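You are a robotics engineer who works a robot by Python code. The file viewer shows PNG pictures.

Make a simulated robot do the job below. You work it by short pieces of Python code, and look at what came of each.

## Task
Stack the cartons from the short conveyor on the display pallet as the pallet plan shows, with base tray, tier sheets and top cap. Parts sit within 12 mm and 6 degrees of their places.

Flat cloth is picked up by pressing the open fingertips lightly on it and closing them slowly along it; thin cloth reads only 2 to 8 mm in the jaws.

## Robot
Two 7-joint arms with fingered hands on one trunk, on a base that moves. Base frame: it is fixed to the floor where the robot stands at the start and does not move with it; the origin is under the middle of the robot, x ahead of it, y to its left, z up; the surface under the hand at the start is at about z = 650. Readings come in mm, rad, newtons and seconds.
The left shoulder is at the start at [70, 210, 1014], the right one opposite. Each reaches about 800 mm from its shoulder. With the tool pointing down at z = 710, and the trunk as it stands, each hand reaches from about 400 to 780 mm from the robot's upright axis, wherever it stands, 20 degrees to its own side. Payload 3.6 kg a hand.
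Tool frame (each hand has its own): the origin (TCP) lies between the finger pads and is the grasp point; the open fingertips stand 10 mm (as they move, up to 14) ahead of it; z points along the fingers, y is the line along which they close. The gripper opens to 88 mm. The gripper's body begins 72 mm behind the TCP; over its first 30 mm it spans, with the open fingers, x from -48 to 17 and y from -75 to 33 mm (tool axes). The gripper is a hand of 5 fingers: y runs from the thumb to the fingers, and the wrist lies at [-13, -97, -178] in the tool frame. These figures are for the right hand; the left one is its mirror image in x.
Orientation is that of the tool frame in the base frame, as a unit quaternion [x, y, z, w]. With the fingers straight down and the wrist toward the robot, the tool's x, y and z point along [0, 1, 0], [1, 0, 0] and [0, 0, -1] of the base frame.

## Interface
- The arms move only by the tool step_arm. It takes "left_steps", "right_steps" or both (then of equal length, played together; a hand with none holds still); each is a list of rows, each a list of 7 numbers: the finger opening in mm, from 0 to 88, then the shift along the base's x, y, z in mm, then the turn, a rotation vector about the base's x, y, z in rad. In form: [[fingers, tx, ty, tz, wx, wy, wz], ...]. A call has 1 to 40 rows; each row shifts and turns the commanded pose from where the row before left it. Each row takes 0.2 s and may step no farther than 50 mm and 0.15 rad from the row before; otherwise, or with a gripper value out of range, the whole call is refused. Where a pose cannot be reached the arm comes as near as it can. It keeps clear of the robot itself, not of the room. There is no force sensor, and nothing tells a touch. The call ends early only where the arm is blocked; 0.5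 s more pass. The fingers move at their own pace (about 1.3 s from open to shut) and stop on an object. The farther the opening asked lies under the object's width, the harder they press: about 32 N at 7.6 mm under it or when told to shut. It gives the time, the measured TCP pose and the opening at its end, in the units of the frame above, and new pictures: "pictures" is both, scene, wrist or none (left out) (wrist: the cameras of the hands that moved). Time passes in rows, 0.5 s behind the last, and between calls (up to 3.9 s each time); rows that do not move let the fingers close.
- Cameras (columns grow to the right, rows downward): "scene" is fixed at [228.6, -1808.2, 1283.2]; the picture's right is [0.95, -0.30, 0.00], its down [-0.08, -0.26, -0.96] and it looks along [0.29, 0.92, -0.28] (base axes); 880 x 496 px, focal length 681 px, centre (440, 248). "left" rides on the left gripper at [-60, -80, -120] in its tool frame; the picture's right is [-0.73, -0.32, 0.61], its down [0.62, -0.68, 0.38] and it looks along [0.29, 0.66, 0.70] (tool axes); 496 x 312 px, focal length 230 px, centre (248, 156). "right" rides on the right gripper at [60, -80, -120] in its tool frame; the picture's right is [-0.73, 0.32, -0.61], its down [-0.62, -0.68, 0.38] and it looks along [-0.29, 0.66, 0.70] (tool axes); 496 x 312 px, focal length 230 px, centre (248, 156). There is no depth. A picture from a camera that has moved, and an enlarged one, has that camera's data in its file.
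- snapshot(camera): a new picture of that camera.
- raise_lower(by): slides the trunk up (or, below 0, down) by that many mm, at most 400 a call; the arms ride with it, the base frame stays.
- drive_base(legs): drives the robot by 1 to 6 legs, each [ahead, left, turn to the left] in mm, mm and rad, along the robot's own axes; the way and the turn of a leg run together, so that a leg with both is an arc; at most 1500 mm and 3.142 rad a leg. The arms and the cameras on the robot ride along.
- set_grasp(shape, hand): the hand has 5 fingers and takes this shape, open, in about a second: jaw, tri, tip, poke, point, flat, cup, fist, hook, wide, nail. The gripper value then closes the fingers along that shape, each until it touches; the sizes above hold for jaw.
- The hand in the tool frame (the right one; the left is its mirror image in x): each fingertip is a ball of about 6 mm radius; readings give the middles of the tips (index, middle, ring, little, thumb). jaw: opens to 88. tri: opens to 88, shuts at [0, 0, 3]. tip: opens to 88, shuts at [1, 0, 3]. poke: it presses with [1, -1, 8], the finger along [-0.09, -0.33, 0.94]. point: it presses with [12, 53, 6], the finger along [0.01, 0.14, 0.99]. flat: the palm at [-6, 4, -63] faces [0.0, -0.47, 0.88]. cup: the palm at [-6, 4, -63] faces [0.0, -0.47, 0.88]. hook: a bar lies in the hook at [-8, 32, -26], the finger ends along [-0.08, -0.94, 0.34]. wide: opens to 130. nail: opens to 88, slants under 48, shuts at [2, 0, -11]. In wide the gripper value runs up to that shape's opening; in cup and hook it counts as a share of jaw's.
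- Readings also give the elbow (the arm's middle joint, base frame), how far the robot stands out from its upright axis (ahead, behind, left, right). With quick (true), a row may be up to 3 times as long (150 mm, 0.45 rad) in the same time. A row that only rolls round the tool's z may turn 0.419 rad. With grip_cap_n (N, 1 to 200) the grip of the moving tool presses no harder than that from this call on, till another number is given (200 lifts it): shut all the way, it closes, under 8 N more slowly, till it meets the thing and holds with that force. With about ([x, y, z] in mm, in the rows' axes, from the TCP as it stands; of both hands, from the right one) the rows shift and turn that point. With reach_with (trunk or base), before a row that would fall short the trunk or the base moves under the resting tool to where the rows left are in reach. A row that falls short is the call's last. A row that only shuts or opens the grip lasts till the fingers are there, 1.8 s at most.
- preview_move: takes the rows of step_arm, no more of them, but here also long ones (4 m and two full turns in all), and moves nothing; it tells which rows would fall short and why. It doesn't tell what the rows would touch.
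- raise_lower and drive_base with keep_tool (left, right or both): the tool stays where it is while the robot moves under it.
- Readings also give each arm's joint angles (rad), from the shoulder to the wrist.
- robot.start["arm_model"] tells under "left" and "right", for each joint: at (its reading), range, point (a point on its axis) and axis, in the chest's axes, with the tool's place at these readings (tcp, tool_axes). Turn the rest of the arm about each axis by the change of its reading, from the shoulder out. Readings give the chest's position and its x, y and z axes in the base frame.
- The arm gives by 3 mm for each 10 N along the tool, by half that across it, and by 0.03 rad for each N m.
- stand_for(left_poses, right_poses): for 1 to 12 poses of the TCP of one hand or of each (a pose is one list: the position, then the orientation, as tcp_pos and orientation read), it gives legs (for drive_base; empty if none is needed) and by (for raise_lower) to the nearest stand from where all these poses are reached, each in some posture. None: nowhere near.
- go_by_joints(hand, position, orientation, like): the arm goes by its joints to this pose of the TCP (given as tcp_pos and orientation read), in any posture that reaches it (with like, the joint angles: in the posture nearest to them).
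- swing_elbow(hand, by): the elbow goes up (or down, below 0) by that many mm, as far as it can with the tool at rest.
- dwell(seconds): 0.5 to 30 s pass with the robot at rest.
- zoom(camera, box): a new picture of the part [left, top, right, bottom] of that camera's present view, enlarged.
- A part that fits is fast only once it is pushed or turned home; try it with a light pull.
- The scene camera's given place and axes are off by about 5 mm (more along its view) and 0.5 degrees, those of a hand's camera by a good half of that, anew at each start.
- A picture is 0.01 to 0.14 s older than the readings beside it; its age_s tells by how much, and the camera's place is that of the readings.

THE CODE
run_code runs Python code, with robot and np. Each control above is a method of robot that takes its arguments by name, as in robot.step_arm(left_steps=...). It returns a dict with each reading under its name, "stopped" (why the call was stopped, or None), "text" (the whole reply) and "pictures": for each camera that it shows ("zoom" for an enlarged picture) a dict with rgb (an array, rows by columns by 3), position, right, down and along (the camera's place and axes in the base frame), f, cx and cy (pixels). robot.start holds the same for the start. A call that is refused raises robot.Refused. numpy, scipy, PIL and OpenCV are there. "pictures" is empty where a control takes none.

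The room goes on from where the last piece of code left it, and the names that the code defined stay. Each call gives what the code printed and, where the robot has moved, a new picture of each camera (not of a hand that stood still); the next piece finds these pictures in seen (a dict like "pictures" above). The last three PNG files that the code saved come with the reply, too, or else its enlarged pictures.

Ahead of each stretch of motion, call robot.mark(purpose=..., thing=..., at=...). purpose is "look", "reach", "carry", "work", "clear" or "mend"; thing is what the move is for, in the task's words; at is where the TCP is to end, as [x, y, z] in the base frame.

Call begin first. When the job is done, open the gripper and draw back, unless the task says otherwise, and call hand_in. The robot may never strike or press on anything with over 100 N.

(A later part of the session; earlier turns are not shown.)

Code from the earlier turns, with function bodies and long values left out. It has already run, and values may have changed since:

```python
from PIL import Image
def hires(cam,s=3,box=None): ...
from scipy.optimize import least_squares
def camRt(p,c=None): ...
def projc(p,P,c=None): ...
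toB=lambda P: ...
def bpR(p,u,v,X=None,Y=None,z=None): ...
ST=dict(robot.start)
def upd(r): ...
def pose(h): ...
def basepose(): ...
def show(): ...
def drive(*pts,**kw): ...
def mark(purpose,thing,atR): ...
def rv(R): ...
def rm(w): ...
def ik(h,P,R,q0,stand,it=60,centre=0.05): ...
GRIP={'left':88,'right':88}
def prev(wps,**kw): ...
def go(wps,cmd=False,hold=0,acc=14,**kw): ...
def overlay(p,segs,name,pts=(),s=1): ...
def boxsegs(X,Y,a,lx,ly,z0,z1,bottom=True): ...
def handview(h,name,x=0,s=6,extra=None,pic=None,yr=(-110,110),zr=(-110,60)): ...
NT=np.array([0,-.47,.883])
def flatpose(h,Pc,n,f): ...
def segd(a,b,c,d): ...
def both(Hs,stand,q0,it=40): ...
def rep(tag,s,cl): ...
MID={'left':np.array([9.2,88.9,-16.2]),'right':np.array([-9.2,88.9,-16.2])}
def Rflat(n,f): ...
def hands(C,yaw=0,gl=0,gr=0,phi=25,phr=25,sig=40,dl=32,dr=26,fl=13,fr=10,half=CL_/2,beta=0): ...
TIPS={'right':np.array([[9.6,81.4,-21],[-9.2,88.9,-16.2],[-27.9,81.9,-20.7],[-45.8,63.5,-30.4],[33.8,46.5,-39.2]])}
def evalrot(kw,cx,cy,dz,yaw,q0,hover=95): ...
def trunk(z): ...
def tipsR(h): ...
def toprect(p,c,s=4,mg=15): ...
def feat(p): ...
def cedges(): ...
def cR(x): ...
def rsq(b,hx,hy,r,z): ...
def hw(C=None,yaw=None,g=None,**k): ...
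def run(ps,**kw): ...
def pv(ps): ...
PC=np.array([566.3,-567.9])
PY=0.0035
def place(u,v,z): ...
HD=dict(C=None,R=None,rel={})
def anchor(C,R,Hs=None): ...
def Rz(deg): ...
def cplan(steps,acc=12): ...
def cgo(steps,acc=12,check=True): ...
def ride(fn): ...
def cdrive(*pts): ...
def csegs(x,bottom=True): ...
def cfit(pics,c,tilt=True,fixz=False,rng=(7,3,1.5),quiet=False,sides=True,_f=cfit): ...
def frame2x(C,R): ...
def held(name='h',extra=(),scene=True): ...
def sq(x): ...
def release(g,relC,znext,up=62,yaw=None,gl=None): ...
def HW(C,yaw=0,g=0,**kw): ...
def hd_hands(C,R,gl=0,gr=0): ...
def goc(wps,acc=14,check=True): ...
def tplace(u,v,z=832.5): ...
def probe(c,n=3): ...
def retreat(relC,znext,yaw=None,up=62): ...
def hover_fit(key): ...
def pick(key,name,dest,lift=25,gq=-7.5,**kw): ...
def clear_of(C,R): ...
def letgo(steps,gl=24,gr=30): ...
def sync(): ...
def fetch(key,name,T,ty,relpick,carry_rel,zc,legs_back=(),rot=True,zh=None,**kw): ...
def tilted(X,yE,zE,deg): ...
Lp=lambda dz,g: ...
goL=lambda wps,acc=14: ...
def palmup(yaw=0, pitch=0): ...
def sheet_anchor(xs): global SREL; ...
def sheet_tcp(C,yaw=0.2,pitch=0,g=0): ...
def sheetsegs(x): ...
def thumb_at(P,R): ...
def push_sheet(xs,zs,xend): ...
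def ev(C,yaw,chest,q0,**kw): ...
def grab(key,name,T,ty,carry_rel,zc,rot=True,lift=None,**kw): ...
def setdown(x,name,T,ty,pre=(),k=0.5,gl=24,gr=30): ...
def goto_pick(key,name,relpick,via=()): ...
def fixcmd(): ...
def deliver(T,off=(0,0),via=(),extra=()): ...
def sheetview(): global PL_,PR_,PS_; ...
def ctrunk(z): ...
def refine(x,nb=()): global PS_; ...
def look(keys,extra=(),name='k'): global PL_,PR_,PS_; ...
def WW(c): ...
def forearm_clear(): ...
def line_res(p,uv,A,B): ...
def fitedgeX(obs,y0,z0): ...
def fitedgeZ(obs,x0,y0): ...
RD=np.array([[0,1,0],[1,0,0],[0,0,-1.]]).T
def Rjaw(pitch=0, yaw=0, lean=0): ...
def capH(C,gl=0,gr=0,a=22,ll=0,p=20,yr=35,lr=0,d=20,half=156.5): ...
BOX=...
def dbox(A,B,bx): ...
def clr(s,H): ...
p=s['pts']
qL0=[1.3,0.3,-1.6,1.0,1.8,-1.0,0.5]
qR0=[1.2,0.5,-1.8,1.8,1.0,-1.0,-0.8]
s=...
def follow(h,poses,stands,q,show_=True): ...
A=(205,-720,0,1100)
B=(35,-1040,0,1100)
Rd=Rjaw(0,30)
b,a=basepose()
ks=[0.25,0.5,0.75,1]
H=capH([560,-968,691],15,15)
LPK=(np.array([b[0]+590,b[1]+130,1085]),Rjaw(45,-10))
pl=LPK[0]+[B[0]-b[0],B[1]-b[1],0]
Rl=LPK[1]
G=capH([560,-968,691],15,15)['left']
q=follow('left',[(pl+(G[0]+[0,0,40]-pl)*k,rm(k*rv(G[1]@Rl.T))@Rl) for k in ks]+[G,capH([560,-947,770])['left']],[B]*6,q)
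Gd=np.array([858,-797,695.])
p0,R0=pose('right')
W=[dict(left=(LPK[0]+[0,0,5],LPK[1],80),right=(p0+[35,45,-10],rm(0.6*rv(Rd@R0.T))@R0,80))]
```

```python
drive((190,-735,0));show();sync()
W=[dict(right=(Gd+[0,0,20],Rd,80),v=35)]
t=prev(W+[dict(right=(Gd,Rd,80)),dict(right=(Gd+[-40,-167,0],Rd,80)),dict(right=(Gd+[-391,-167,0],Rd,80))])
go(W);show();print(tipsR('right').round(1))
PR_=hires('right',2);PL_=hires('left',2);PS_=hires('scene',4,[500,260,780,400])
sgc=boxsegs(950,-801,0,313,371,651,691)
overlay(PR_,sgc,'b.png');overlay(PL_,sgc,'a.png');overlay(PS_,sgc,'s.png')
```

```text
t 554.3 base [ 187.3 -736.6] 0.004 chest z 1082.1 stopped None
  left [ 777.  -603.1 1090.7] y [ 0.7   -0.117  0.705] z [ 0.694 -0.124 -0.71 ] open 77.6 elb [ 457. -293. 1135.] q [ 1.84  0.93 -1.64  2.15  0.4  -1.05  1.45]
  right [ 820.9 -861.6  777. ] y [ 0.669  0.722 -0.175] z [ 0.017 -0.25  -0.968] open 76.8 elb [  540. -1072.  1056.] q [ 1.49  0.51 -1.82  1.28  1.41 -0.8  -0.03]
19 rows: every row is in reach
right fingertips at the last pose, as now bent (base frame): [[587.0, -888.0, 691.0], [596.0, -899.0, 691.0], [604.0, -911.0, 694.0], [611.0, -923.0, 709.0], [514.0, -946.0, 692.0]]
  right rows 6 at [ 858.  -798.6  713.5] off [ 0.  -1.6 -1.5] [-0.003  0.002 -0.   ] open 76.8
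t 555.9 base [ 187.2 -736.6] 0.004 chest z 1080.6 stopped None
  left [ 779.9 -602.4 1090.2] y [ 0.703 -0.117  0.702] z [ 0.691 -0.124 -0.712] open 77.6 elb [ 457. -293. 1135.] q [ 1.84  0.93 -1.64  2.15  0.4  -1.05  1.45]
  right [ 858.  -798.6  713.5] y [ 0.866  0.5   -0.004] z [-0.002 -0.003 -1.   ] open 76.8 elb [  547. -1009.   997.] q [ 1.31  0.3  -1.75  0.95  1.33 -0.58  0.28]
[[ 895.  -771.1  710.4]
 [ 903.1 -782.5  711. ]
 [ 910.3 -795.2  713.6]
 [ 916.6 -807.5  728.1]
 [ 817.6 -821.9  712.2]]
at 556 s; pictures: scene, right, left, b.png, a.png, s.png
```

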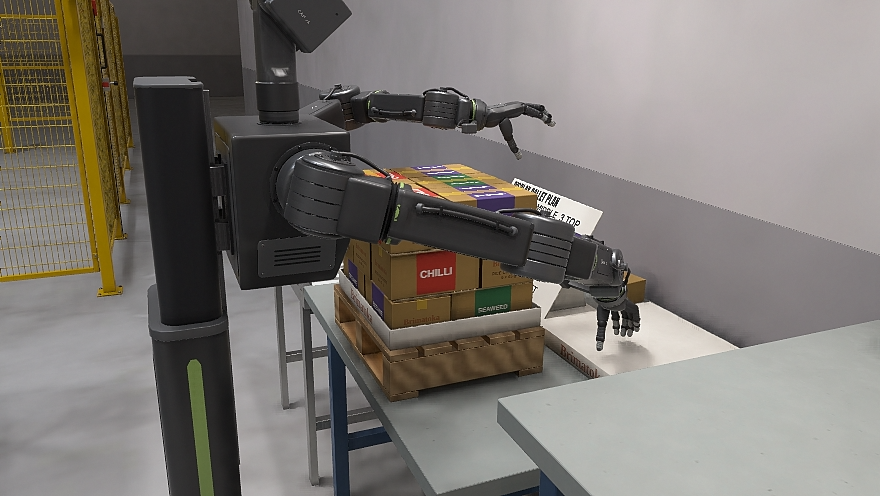

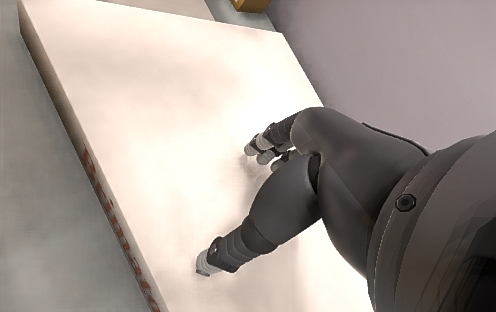

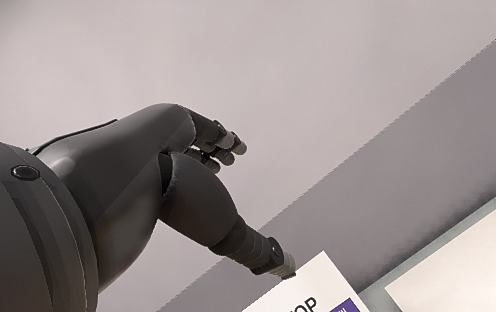

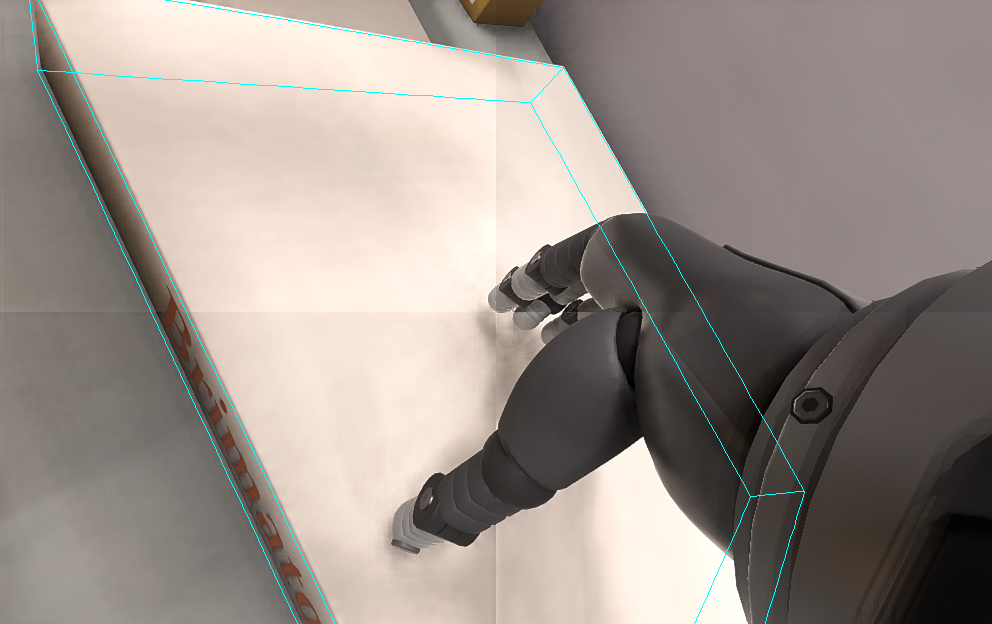

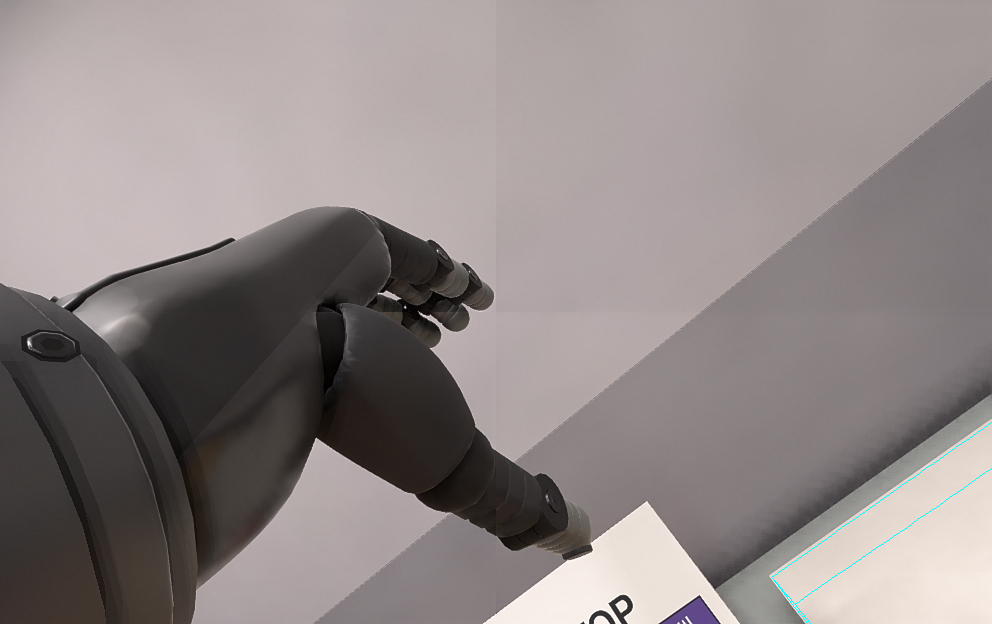

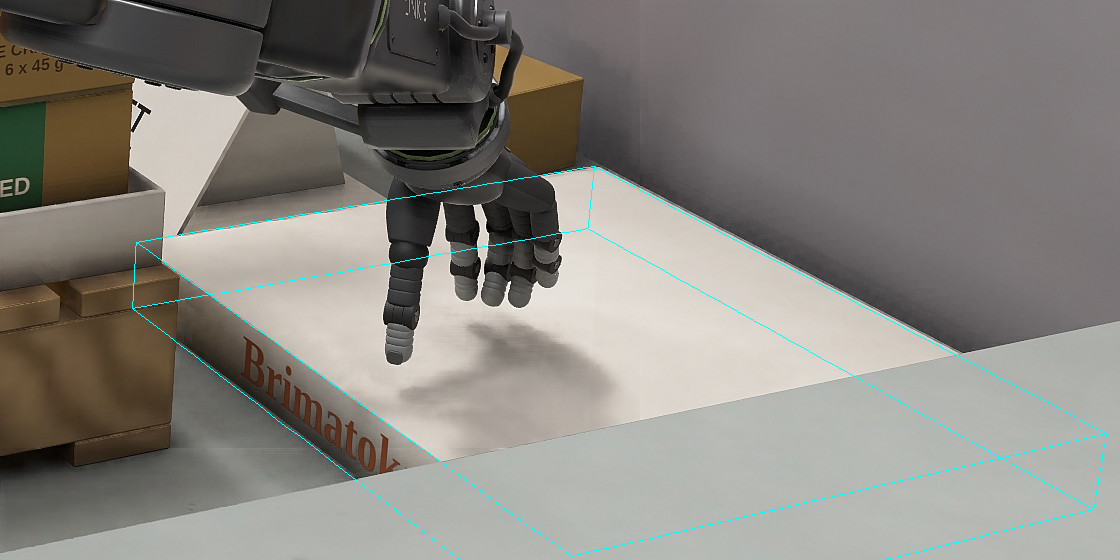

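```python
mark('work','top cap',Gd+[-36,-167,0])
go([dict(right=(Gd+[0,0,8],Rd,80),v=12,r=2),dict(right=(Gd+[0,0,-0.5],Rd,80),v=5,r=0),dict(right=(Gd+[-36,-167,-0.5],Rd,80),v=18)],acc=6)
show();print(tipsR('right').round(1),ST['right_fingertips'])
PR_=hires('right',2);PS_=hires('scene',4,[480,260,760,400])
sgc=boxsegs(914,-968,0,313,371,651,691)+boxsegs(*PC,PY,319,398,651,744)
overlay(PR_,sgc,'b.png');overlay(PS_,sgc,'s.png')
```

```text
right rows 16 at [ 824.6 -960.4  699.5] off [2.6 3.6 5. ] [ 0.013 -0.013  0.004] open 79.3
t 559.7 base [ 187.2 -736.6] 0.004 chest z 1080.8 stopped None
  left [ 779.5 -602.2 1090.4] y [ 0.7   -0.117  0.704] z [ 0.693 -0.127 -0.71 ] open 77.6 elb [ 457. -293. 1135.] q [ 1.84  0.93 -1.65  2.14  0.4  -1.04  1.45]
  right [ 824.6 -960.4  699.5] y [0.864 0.503 0.018] z [ 0.013  0.013 -1.   ] open 79.3 elb [  498. -1125.   995.] q [ 1.25  0.72 -1.72  1.18  1.52 -0.48 -0.06]
[[ 861.5 -932.6  697.4]
 [ 868.5 -944.5  697.2]
 [ 876.9 -956.8  700.4]
 [ 883.  -969.2  714.8]
 [ 784.4 -983.8  697.2]] [[5.4, 45.8, 2.9], [-8.4, 45.9, 3.1], [-23.2, 47.0, -0.2], [-37.0, 46.3, -14.7], [0.0, -46.6, 1.5]]
at 560 s; pictures: scene, right, b.png, s.png
```

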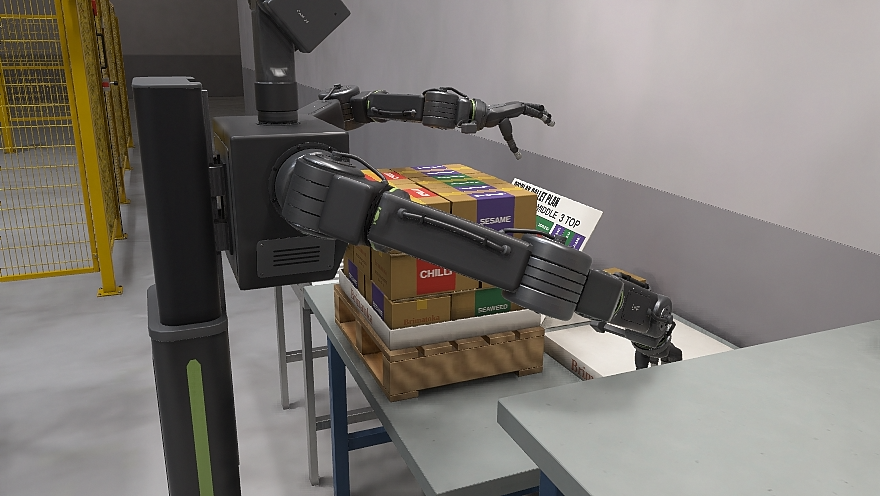

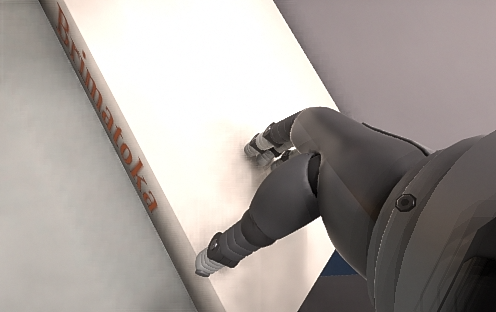

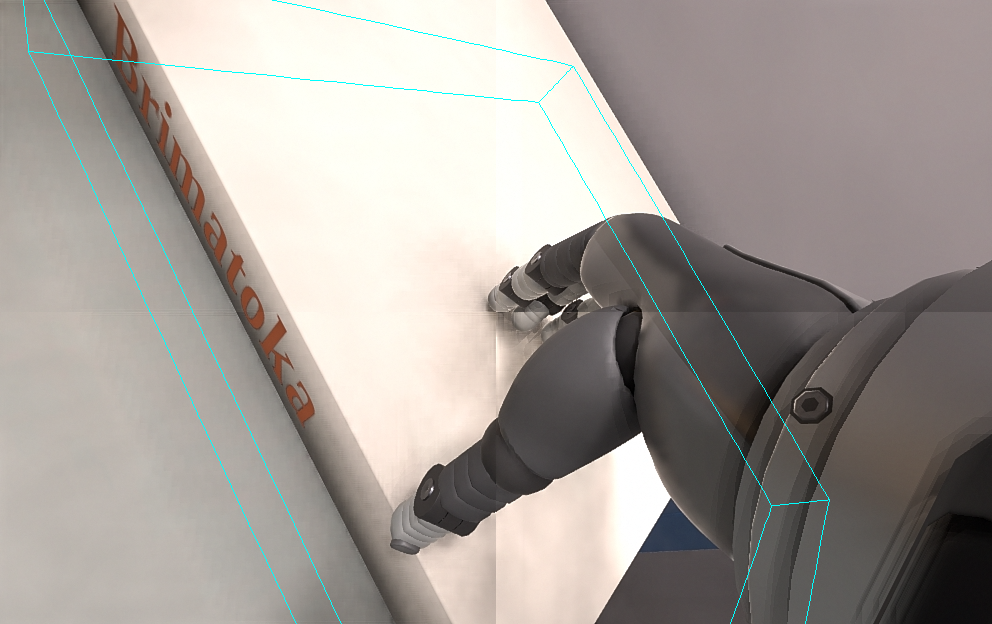

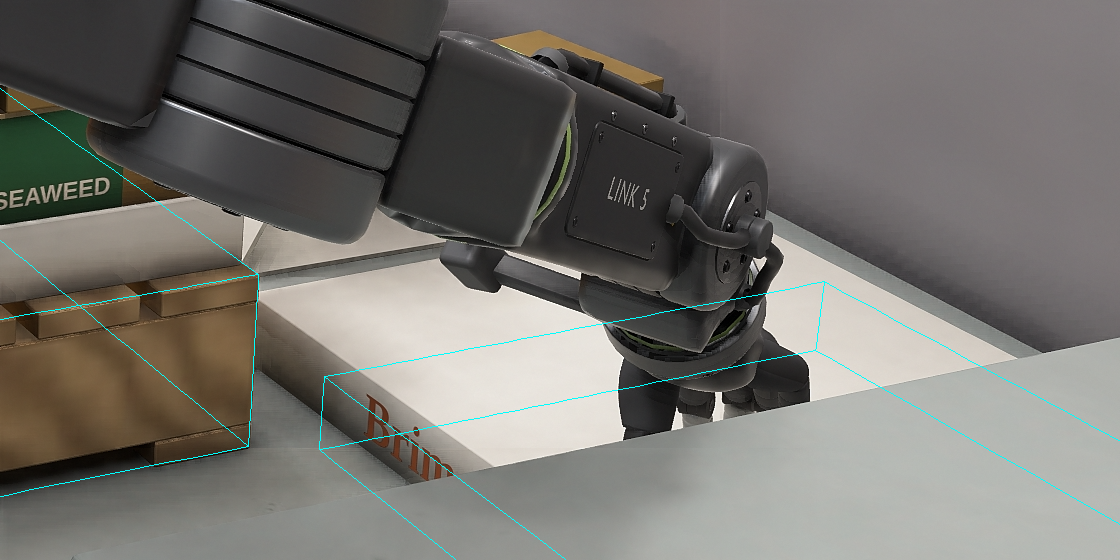

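```python
print([bpR(PR_,u,v,z=691).round(1) for u,v in[(128,0),(290,315),(450,620),(545,0),(680,222),(598,622),(668,500)]])
print([bpR(PS_,u,v,z=691).round(1) for u,v in[(262,291),(440,252),(262,305),(495,467),(775,225),(1015,357)]])
PR2=hires('right',4,[220,200,496,312]);PL_=hires('left',3,[300,180,496,312])
Image.fromarray(PR2['rgb']).save('b.png');Image.fromarray(PL_['rgb']).save('a.png')
```

```text
[array([ 779. , -796.8,  691. ]), array([ 780.6, -912.2,  691. ]), array([  782.8, -1011.9,   691. ]), array([1089.9, -713.8,  691. ]), array([1096.1, -927.6,  691. ]), array([  830.5, -1051.2,   691. ]), array([  901.9, -1048.5,   691. ])]
[array([ 782.8, -681.3,  691. ]), array([ 901.3, -671.9,  691. ]), array([ 773.4, -696.7,  691. ]), array([ 779.6, -892.2,  691. ]), array([1100.5, -708.9,  691. ]), array([1095. , -891.2,  691. ])]
at 560 s; pictures: b.png, a.png
```

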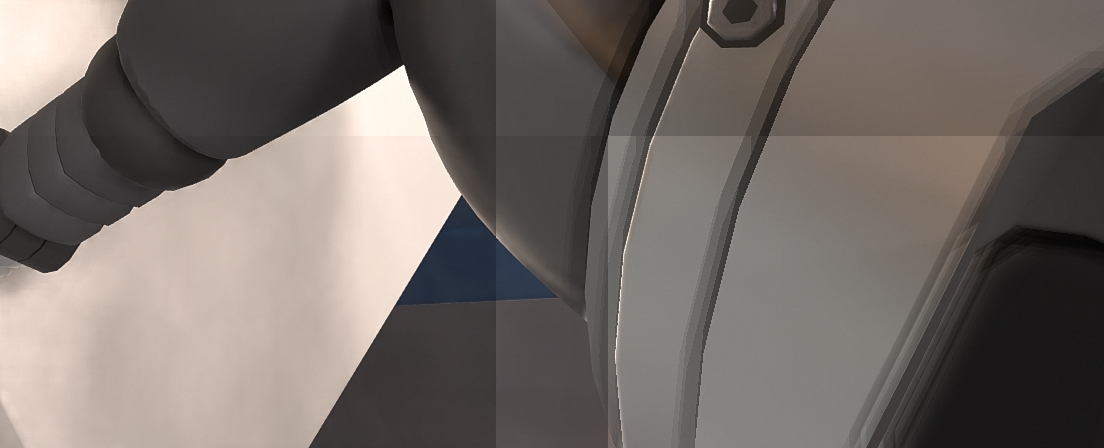

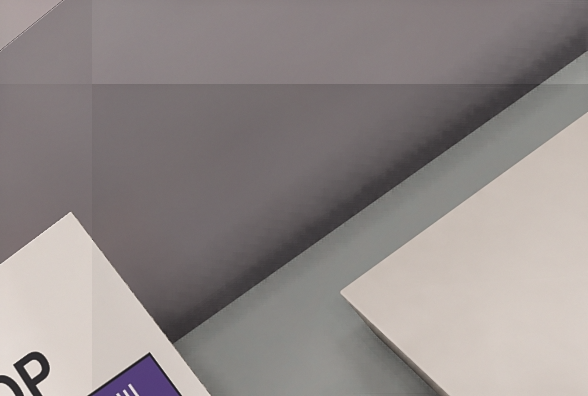

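```python
G2=np.array([882,-859,689.5]);mark('mend','top cap',G2+[-10,-45,0])
sync();p,R=pose('right')
W=[dict(right=([p[0]+2,p[1]+3,713],Rd,80),v=14,r=6),dict(right=(G2+[0,0,24],Rd,80),v=32,r=8),dict(right=(G2+[0,0,11],Rd,80),v=10,r=2),dict(right=(G2,Rd,80),v=5)]
t=prev(W);assert t.startswith('every')
go(W,cmd=False)
print(tipsR('right').round(1),ST['right_fingertips'])
def capedges():
    global PR_
    PR_=hires('right',2);return PR_
P0=capedges()
go([dict(right=(G2+[-10,-45,0],Rd,80),v=10)],cmd=True,acc=5)
print(tipsR('right').round(1))
P1=capedges()
im=Image.new('RGB',(992,1248));im.paste(Image.fromarray(P0['rgb']),(0,0));im.paste(Image.fromarray(P1['rgb']),(0,624));im.save('a.png')
```

```text
10 rows: every row is in reach
right fingertips at the last pose, as now bent (base frame): [[989.0, -749.0, 681.0], [996.0, -760.0, 681.0], [1006.0, -772.0, 684.0], [1013.0, -784.0, 699.0], [915.0, -807.0, 684.0]]
  right rows 10 at [ 883.6 -861.5  698.1] off [ 1.6 -2.5  8.6] [ 0.003 -0.021 -0.005] open 77.7
[[ 920.8 -834.1  696.1]
 [ 926.7 -847.7  696.9]
 [ 935.9 -858.4  699.4]
 [ 941.9 -870.8  714. ]
 [ 841.9 -885.   695.1]] [[5.4, 45.8, 2.9], [-9.3, 44.2, 2.1], [-23.2, 47.0, -0.2], [-37.0, 46.3, -14.7], [0.3, -47.9, 2.0]]
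  right rows 6 at [ 872.9 -901.9  699.1] off [0.9 2.1 9.6] [-0.004  0.005 -0.007] open 80.5
[[ 907.8 -876.7  693.7]
 [ 920.1 -884.4  696.7]
 [ 925.2 -898.8  699. ]
 [ 931.5 -911.1  713.5]
 [ 837.4 -915.4  694.3]]
at 564 s; pictures: scene, right, a.png
```

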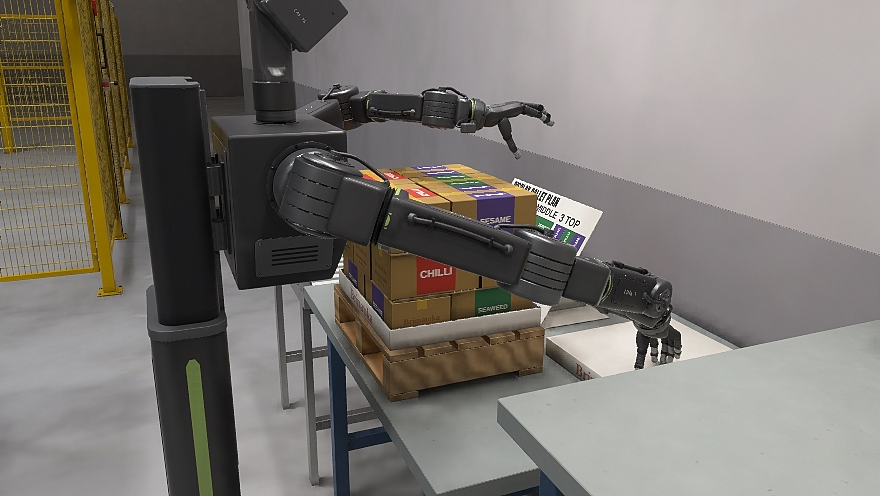

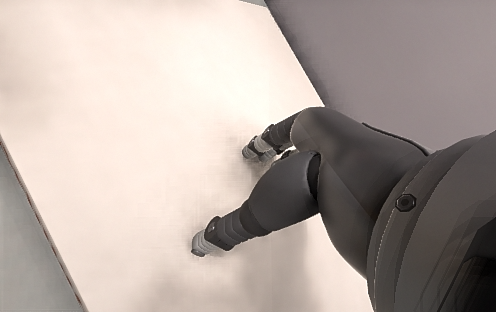

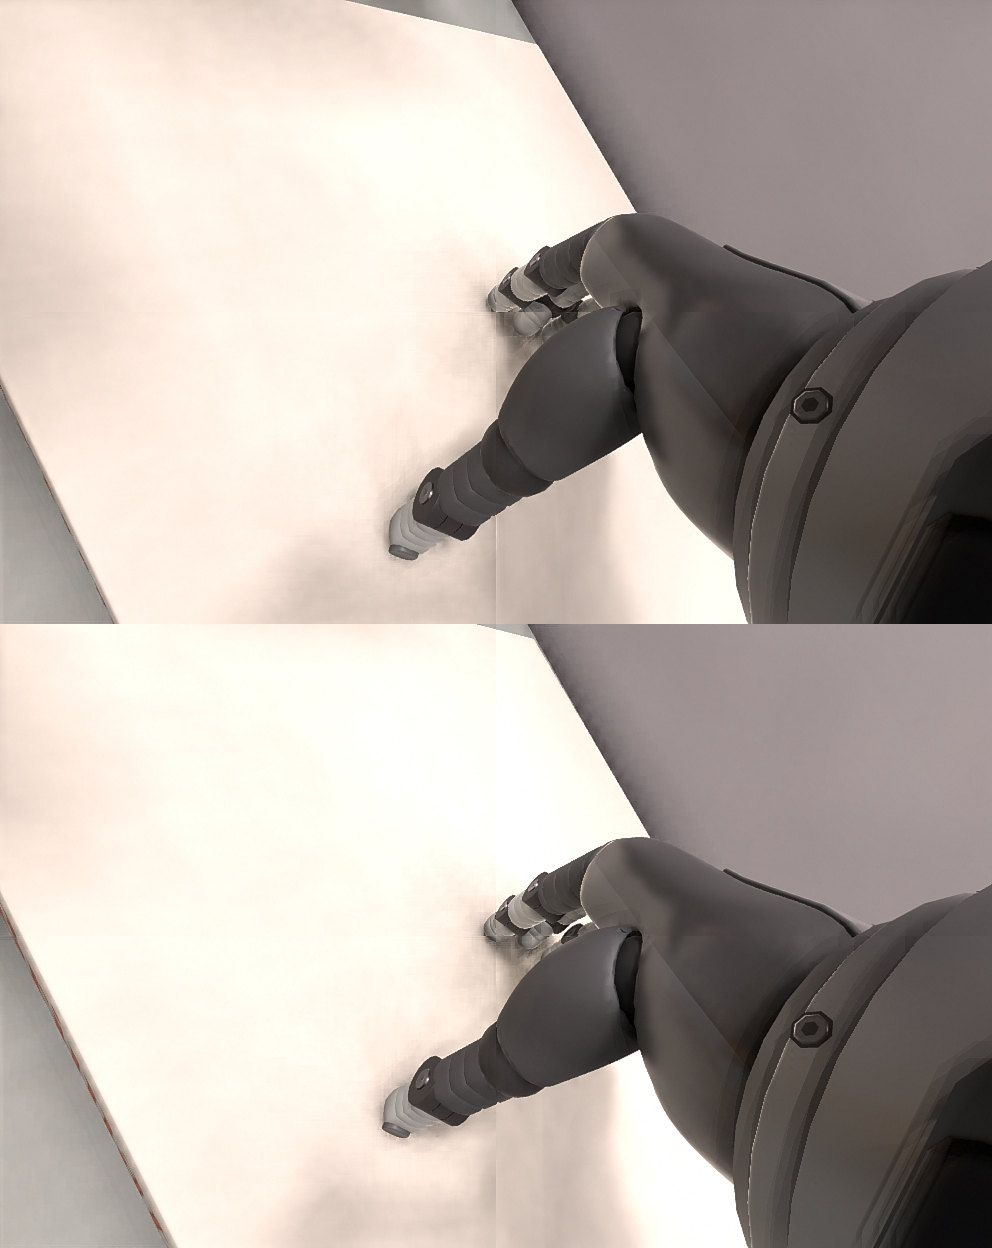

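```python
print('before',[bpR(P0,u,v,z=691).round(1) for u,v in[(538,44),(345,0),(636,210),(2,378),(120,620)]])
print('after ',[bpR(P1,u,v,z=691).round(1) for u,v in[(535,14),(476,0),(650,210),(2,265),(178,620)]])
PS_=hires('scene',4,[480,260,760,400]);PL_=hires('left',3,[300,180,496,312])
overlay(PS_,boxsegs(936,-863,0.02,313,371,651,691),'s.png');overlay(PL_,boxsegs(936,-863,0.02,313,371,651,691),'a.png')
```

```text
before [array([1094.6, -669.8,  691. ]), array([ 930.8, -673.9,  691. ]), array([1097. , -809.9,  691. ]), array([ 780.2, -806.8,  691. ]), array([ 781.4, -861.2,  691. ])]
after  [array([1092.1, -688.8,  691. ]), array([1026. , -691.8,  691. ]), array([1096.6, -855.3,  691. ]), array([ 777. , -821.3,  691. ]), array([ 779.2, -909.6,  691. ])]
at 564 s; pictures: s.png, a.png
```

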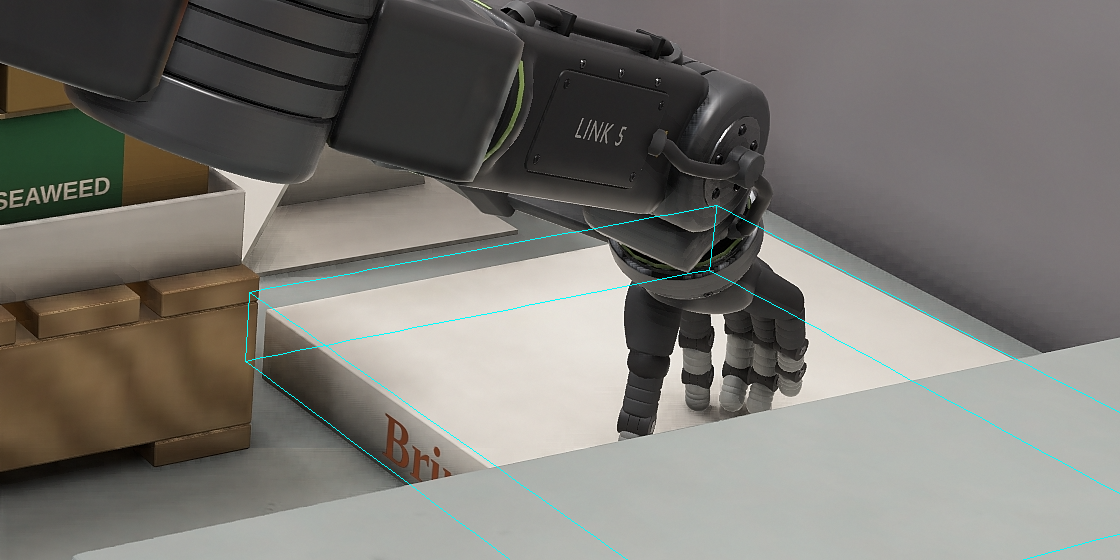

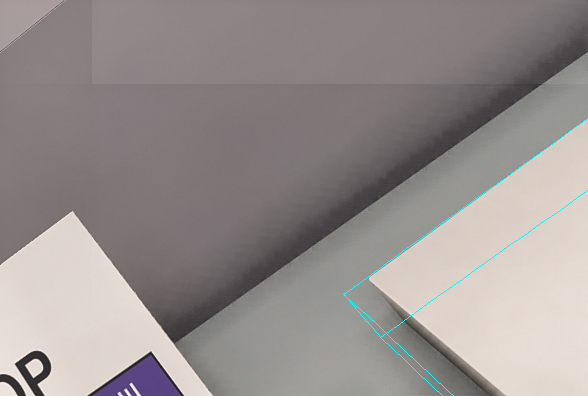

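```python
print(bpR(PL_,369,278,z=691).round(1),bpR(PS_,268,310,z=691).round(1))
print(TIPS['right'])
Rf=Rjaw(-2,10)
def padat(P,R=Rf): return (np.array(P,float)-R@MID['right'],R,0)
CC=np.array([935,-882.]);mark('mend','top cap',padat([915,-968,690])[0])
sync();p,R=pose('right')
go([dict(right=([p[0]-8,p[1]+4,716],Rjaw(-1,20),80),v=16)])
upd(robot.set_grasp(shape='flat',hand='right'));GRIP['right']=0;sync()
W=[dict(right=padat([*CC,706]),v=20,r=3),dict(right=padat([*CC,689]),v=6)]
t=prev(W);assert t.startswith('every')
go(W);print(tipsR('right').round(1),((np.array(ST['right_fingertips'])-TIPS['right'])@NT).round(1))
P0=capedges();L0=hires('left',3,[300,180,496,312]);t0=tipsR('right')
go([dict(right=padat([CC[0]-12,CC[1]-50,689]),v=10)],cmd=True,acc=5)
print((tipsR('right')-t0).round(1),((np.array(ST['right_fingertips'])-TIPS['right'])@NT).round(1))
P1=capedges();L1=hires('left',3,[300,180,496,312])
im=Image.new('RGB',(992,1248));im.paste(Image.fromarray(P0['rgb']),(0,0));im.paste(Image.fromarray(P1['rgb']),(0,624));im.save('a.png')
im=Image.new('RGB',(1176,396));im.paste(Image.fromarray(L0['rgb']),(0,0));im.paste(Image.fromarray(L1['rgb']),(588,0));im.save('b.png')
```

```text
[1088.6 -694.1  691. ] [ 773.  -703.3  691. ]
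[[  9.6  81.4 -21. ]
 [ -9.2  88.9 -16.2]
 [-27.9  81.9 -20.7]
 [-45.8  63.5 -30.4]
 [ 33.8  46.5 -39.2]]
  right rows 5 at [ 863.7 -902.2  700.1] off [ -1.2  -4.4 -15.9] [-0.001  0.004  0.008] open 80.9
7 rows: every row is in reach
right fingertips at the last pose, as now bent (base frame): [[993.0, -782.0, 691.0], [1008.0, -796.0, 689.0], [1003.0, -816.0, 691.0], [993.0, -838.0, 704.0], [954.0, -760.0, 714.0]]
  right rows 7 at [ 845.5 -889.8  678.9] off [ 0.1 -1.3  3. ] [-0.001 -0.006  0.   ] open 0.0
[[ 923.8 -865.4  697.8]
 [ 936.6 -882.6  694.3]
 [ 931.6 -901.3  697.4]
 [ 916.9 -924.3  708.2]
 [ 887.3 -846.8  717.7]] [ 0.  -2.3 -0.2 -0.6 -1.4]
  right rows 7 at [ 833.3 -938.   679. ] off [-0.   0.5  3.1] [-0.001 -0.009  0.005] open 0.0
[[-12.3 -47.9   0.3]
 [-13.4 -48.4  -0.6]
 [-12.1 -47.8   0.3]
 [-12.1 -47.9   0.3]
 [-12.4 -48.    0.2]] [ 0.  -0.8 -0.2 -0.6 -1.4]
at 571 s; pictures: scene, right, a.png, b.png
```

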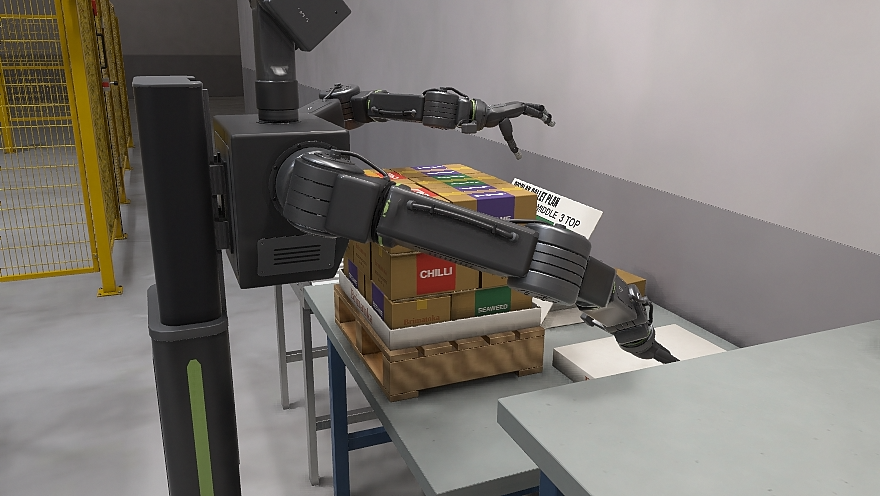

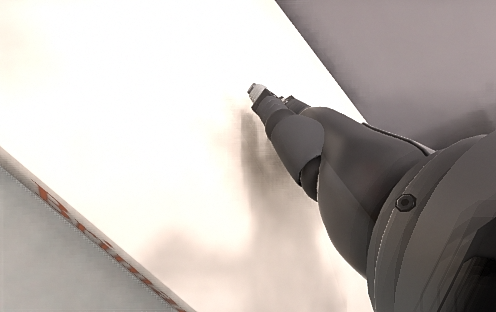

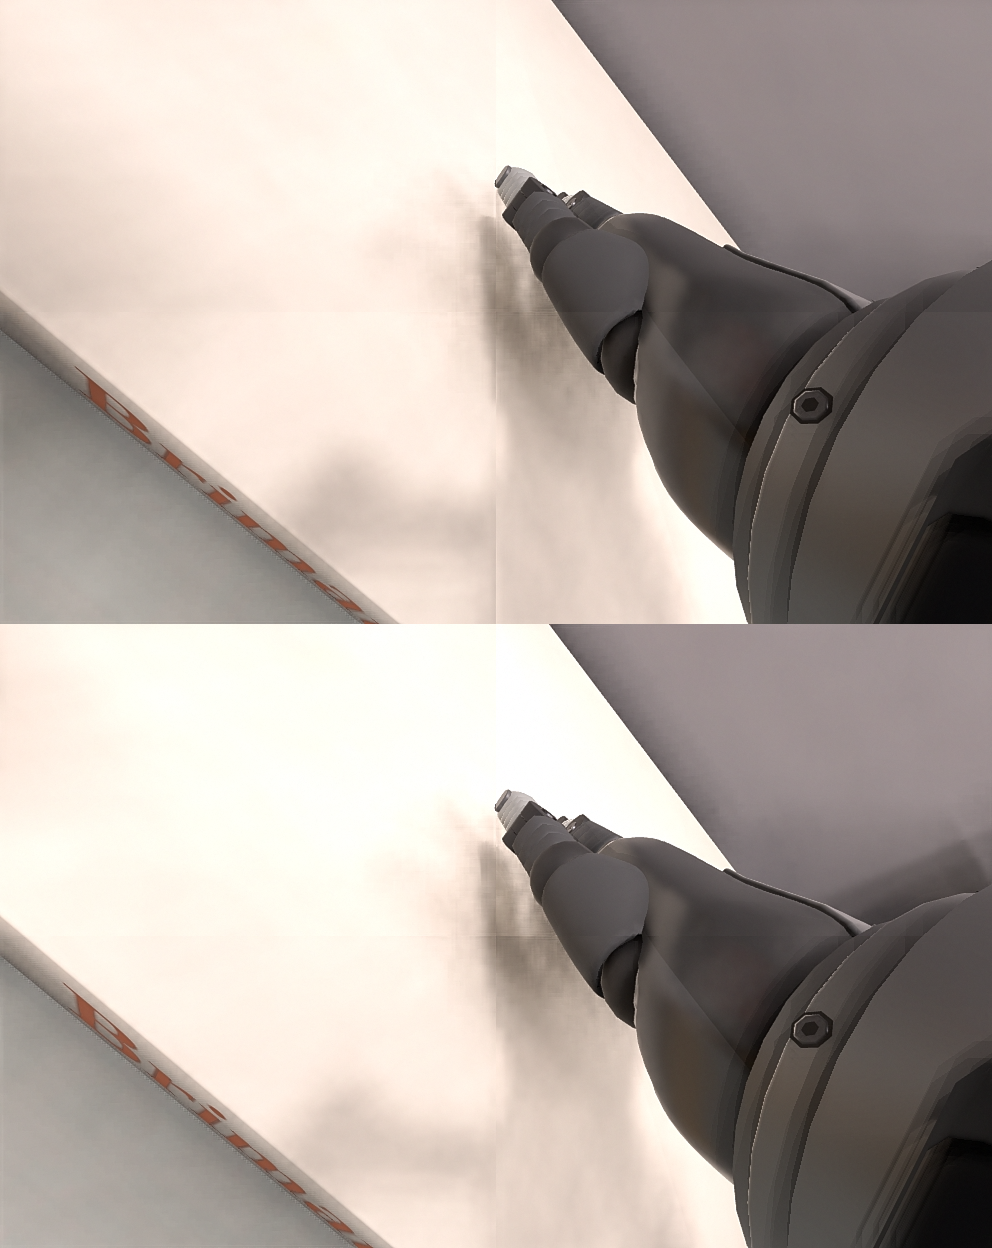

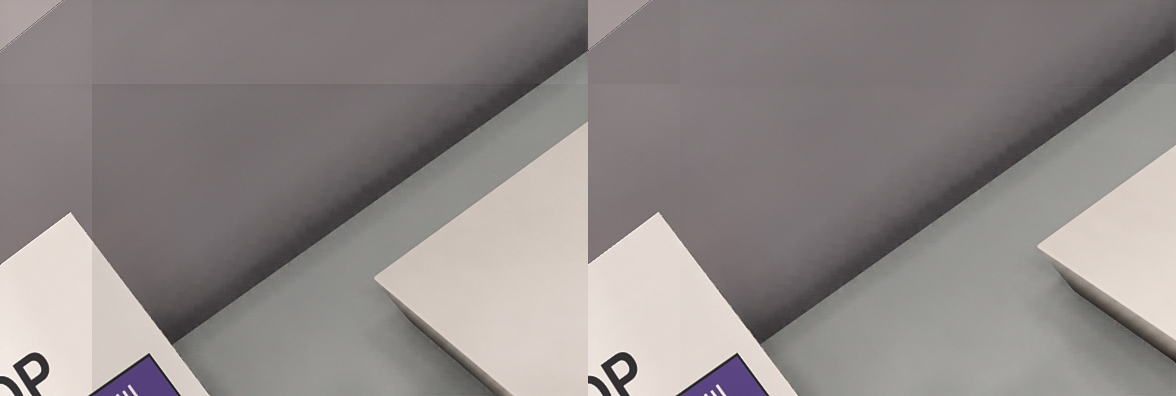

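```python
print(bpR(L0,374,278,z=691).round(1),bpR(L1,449,246,z=691).round(1))
PS_=hires('scene',4,[500,290,780,410])
CE_=[(np.array([sx*156.5,sy*185.5,t*40.])) for sx in(-1,1) for sy in(-1,1) for t in(0,1)]
def capfit(pts,lines,x0,free=(0,1,3),dims=(313,371,40),quiet=False):
    # x: X,Y,ztop,yaw,rx,ry ; pts:(pic,(sx,sy,t),uv) ; lines:(pic,(a),(b),uv) with t=0 top,1 bottom
    x0=np.array(x0,float);free=list(free);P=lambda x,c:x[:3]+cR(x)@np.array([c[0]*dims[0]/2,c[1]*dims[1]/2,-c[2]*dims[2]])
    def res(y):
        x=x0.copy();x[free]=y;r=[]
        for p,c,uv in pts:
            Q=toB(P(x,c));r+=list((projc(p,Q)-uv)*np.linalg.norm(Q-p['position'])/p['f'])
        for p,a,b,uv in lines:
            A,B=toB(P(x,a)),toB(P(x,b));Rc,t=camRt(p)
            k=np.linspace(0,1,41)[:,None];Q=A+k*(B-A);Q=Q[(Q-t)@np.array(p['along'])>30];U=projc(p,Q)
            i=min(np.linalg.norm(U-uv,axis=1).argmin(),len(U)-2);d=U[i+1]-U[i];d/=np.linalg.norm(d)
            r.append(((uv[0]-U[i,0])*d[1]-(uv[1]-U[i,1])*d[0])*((Q[i]-t)@np.array(p['along']))/p['f'])
        return np.array(r)
    s=least_squares(res,x0[free],x_scale='jac');x=x0.copy();x[free]=s.x
    if not quiet: print('cap',x[:3].round(1),np.degrees(x[3:]).round(2),'res',res(s.x).round(1))
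    return x
def capsegs(x,dims=(313,371,40)): return [(x[:3]+cR(x)@a,x[:3]+cR(x)@b) for a,b in boxsegs(0,0,0,dims[0],dims[1],-dims[2],0)]
FT_,FB_,BT_=((-1,-1,0),(-1,1,0)),((-1,-1,1),(-1,1,1)),((1,-1,0),(1,1,0))
xc=capfit([(L1,(1,1,0),(449,246))],[(P1,*FT_,(2,293)),(P1,*FT_,(385,612)),(P1,*BT_,(550,0)),(P1,*BT_,(735,245))],[922,-930,691,0.02,0,0])
overlay(PS_,capsegs(xc),'s.png');overlay(P1,capsegs(xc),'a.png')
```

```text
[1085.4 -696.3  691. ] [1073.4 -743.7  691. ]
cap [ 920.8 -932.5  691. ] [1.27 0.   0.  ] res [ 0.2  0.3  0.7 -0.1 -0.2 -0.5]
at 571 s; pictures: s.png, a.png
```

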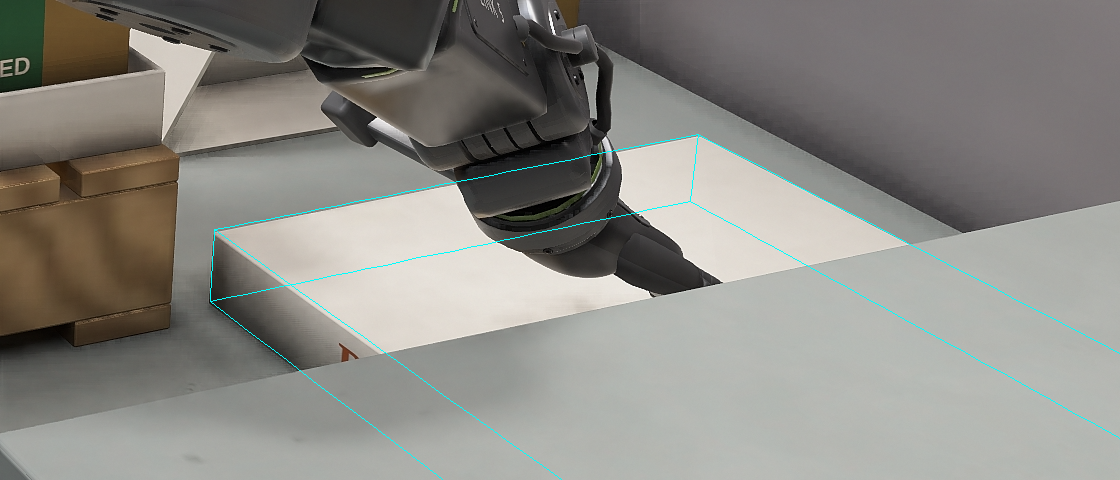

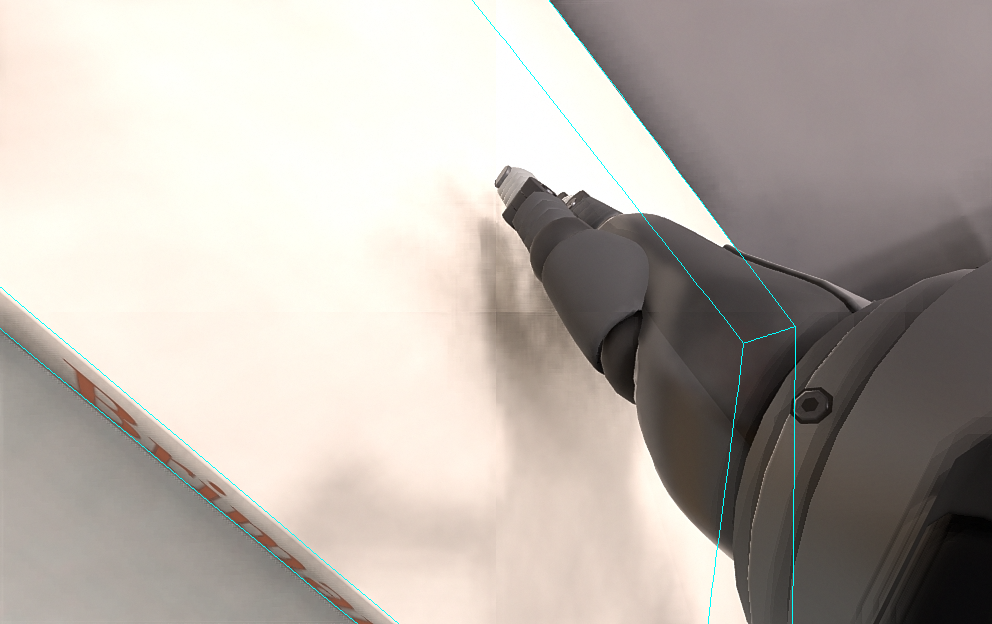

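```python
mark('work','top cap',padat([700,-968,689])[0])
Rf2=Rjaw(-2,8.5)
W=[dict(right=padat([907,-967.5,689],Rf2),v=12,r=8),dict(right=padat([700,-967.5,689],Rf2),v=18)]
go(W,cmd=True,acc=6);show();print(tipsR('right').round(1))
P1=capedges();PS_=hires('scene',4,[440,310,720,450])
xg=np.array([700,-967,691,np.radians(1.0),0,0])
sgc=capsegs(xg)+boxsegs(*PC,PY,319,398,651,744)
overlay(PS_,sgc,'s.png');overlay(P1,sgc,'a.png')
```

```text
right rows 17 at [ 611.  -974.4  680. ] off [ 0.8 -2.7  4.1] [ 0.    -0.005  0.001] open 0.0
t 574.9 base [ 187.2 -736.6] 0.004 chest z 1079.8 stopped None
  left [ 779.  -603.8 1089.7] y [ 0.702 -0.118  0.702] z [ 0.691 -0.124 -0.712] open 77.6 elb [ 453. -298. 1134.] q [ 1.84  0.93 -1.64  2.14  0.4  -1.04  1.45]
  right [ 611.  -974.4  680. ] y [ 0.988  0.149 -0.03 ] z [-0.03  -0.005 -1.   ] open 0.0 elb [  390. -1216.  1007.] q [ 1.13  1.16 -1.88  2.12  0.3  -0.85  1.39]
[[  690.   -952.1   698.9]
 [  701.1  -970.1   694.3]
 [  696.8  -988.2   698.3]
 [  682.7 -1010.5   709.1]
 [  655.   -933.4   718.4]]
at 575 s; pictures: scene, right, s.png, a.png
```

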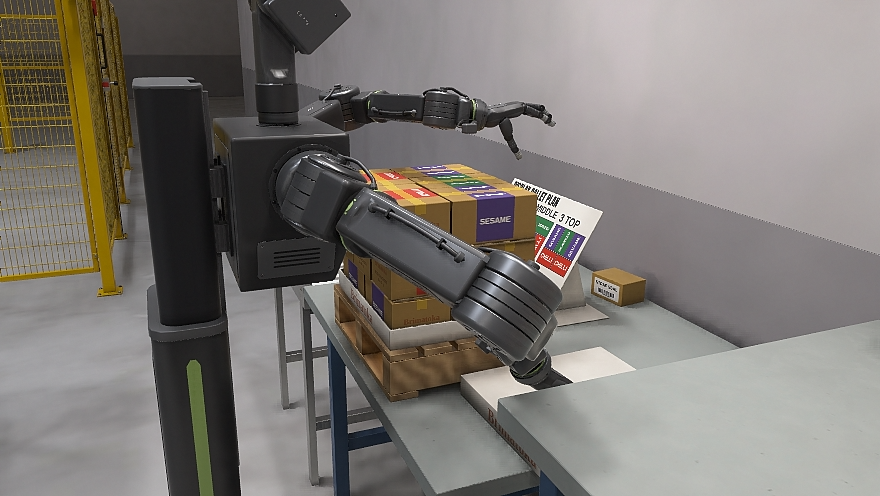

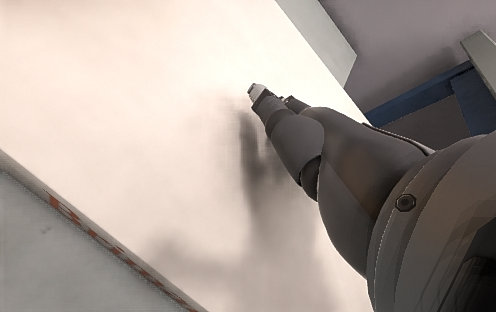

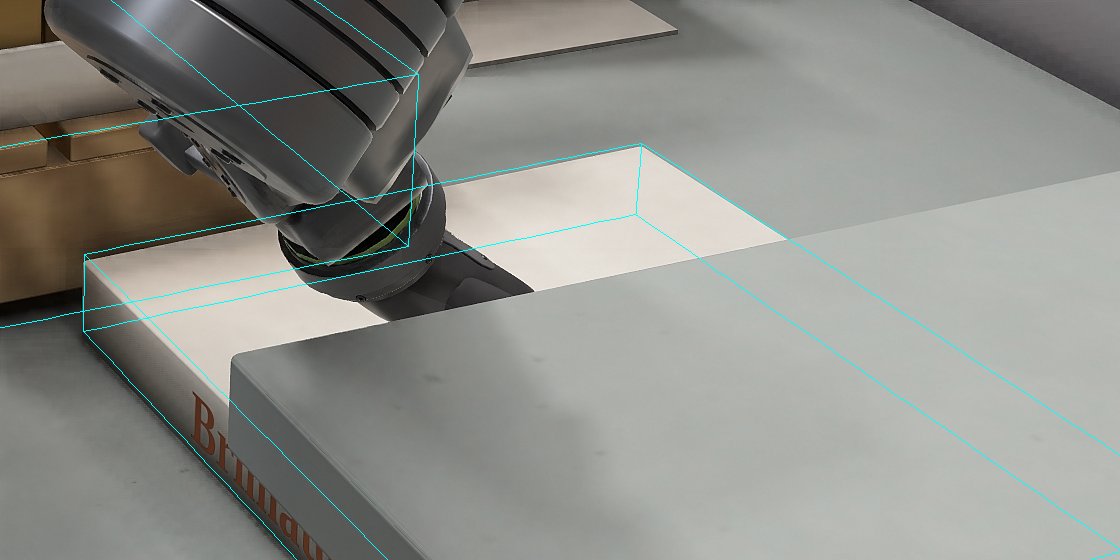

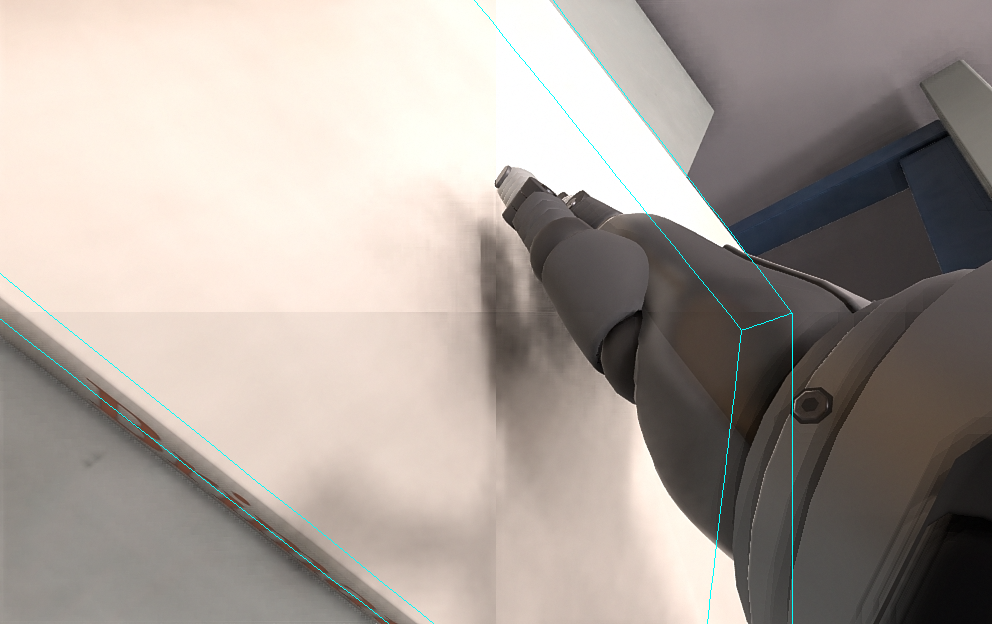

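```python
mark('work','top cap',padat([570,-962,689])[0])
Hh=capH([568,-965,691],15,18)['right']
W=[dict(right=padat([650,-963,689],Rf2),v=18,r=20),dict(right=padat([570,-962,689],Rf2),v=18,r=0),dict(right=padat([570,-962,716],Rf2),v=14,r=8),dict(right=(Hh[0]+[0,0,36],Hh[1],0),v=35)]
t=prev(W,cmd=True)
if t.startswith('every'):
    go(W[:2],cmd=True,acc=6)
    mark('reach','top cap',capH([568,-965,691])['right'][0])
    go(W[2:],cmd=True)
    upd(robot.set_grasp(shape='jaw',hand='right'));GRIP['right']=88;sync();show();print(tipsR('right').round(1))
    P1=capedges();PS_=hires('scene',4,[380,310,660,496])
    xg=np.array([568,-965,691,np.radians(1.0),0,0])
    sgc=capsegs(xg)+boxsegs(*PC,PY,319,398,651,744)
    overlay(PS_,sgc,'s.png');overlay(P1,sgc,'a.png')
```

```text
18 rows: right hand would fall short: row 11, 12, 13, 15 (row 11: joint 4 at its end (1 is at the shoulder); short by 4.0 mm and 0.0 rad; another posture of the arm reaches the last pose; with reach_with the robot looks for a place from which the rows are in reach)
right fingertips at the last pose, as now bent (base frame): [[553.0, -845.0, 774.0], [573.0, -854.0, 773.0], [578.0, -873.0, 775.0], [575.0, -900.0, 778.0], [509.0, -851.0, 781.0]]
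at 575 s; pictures: scene
```

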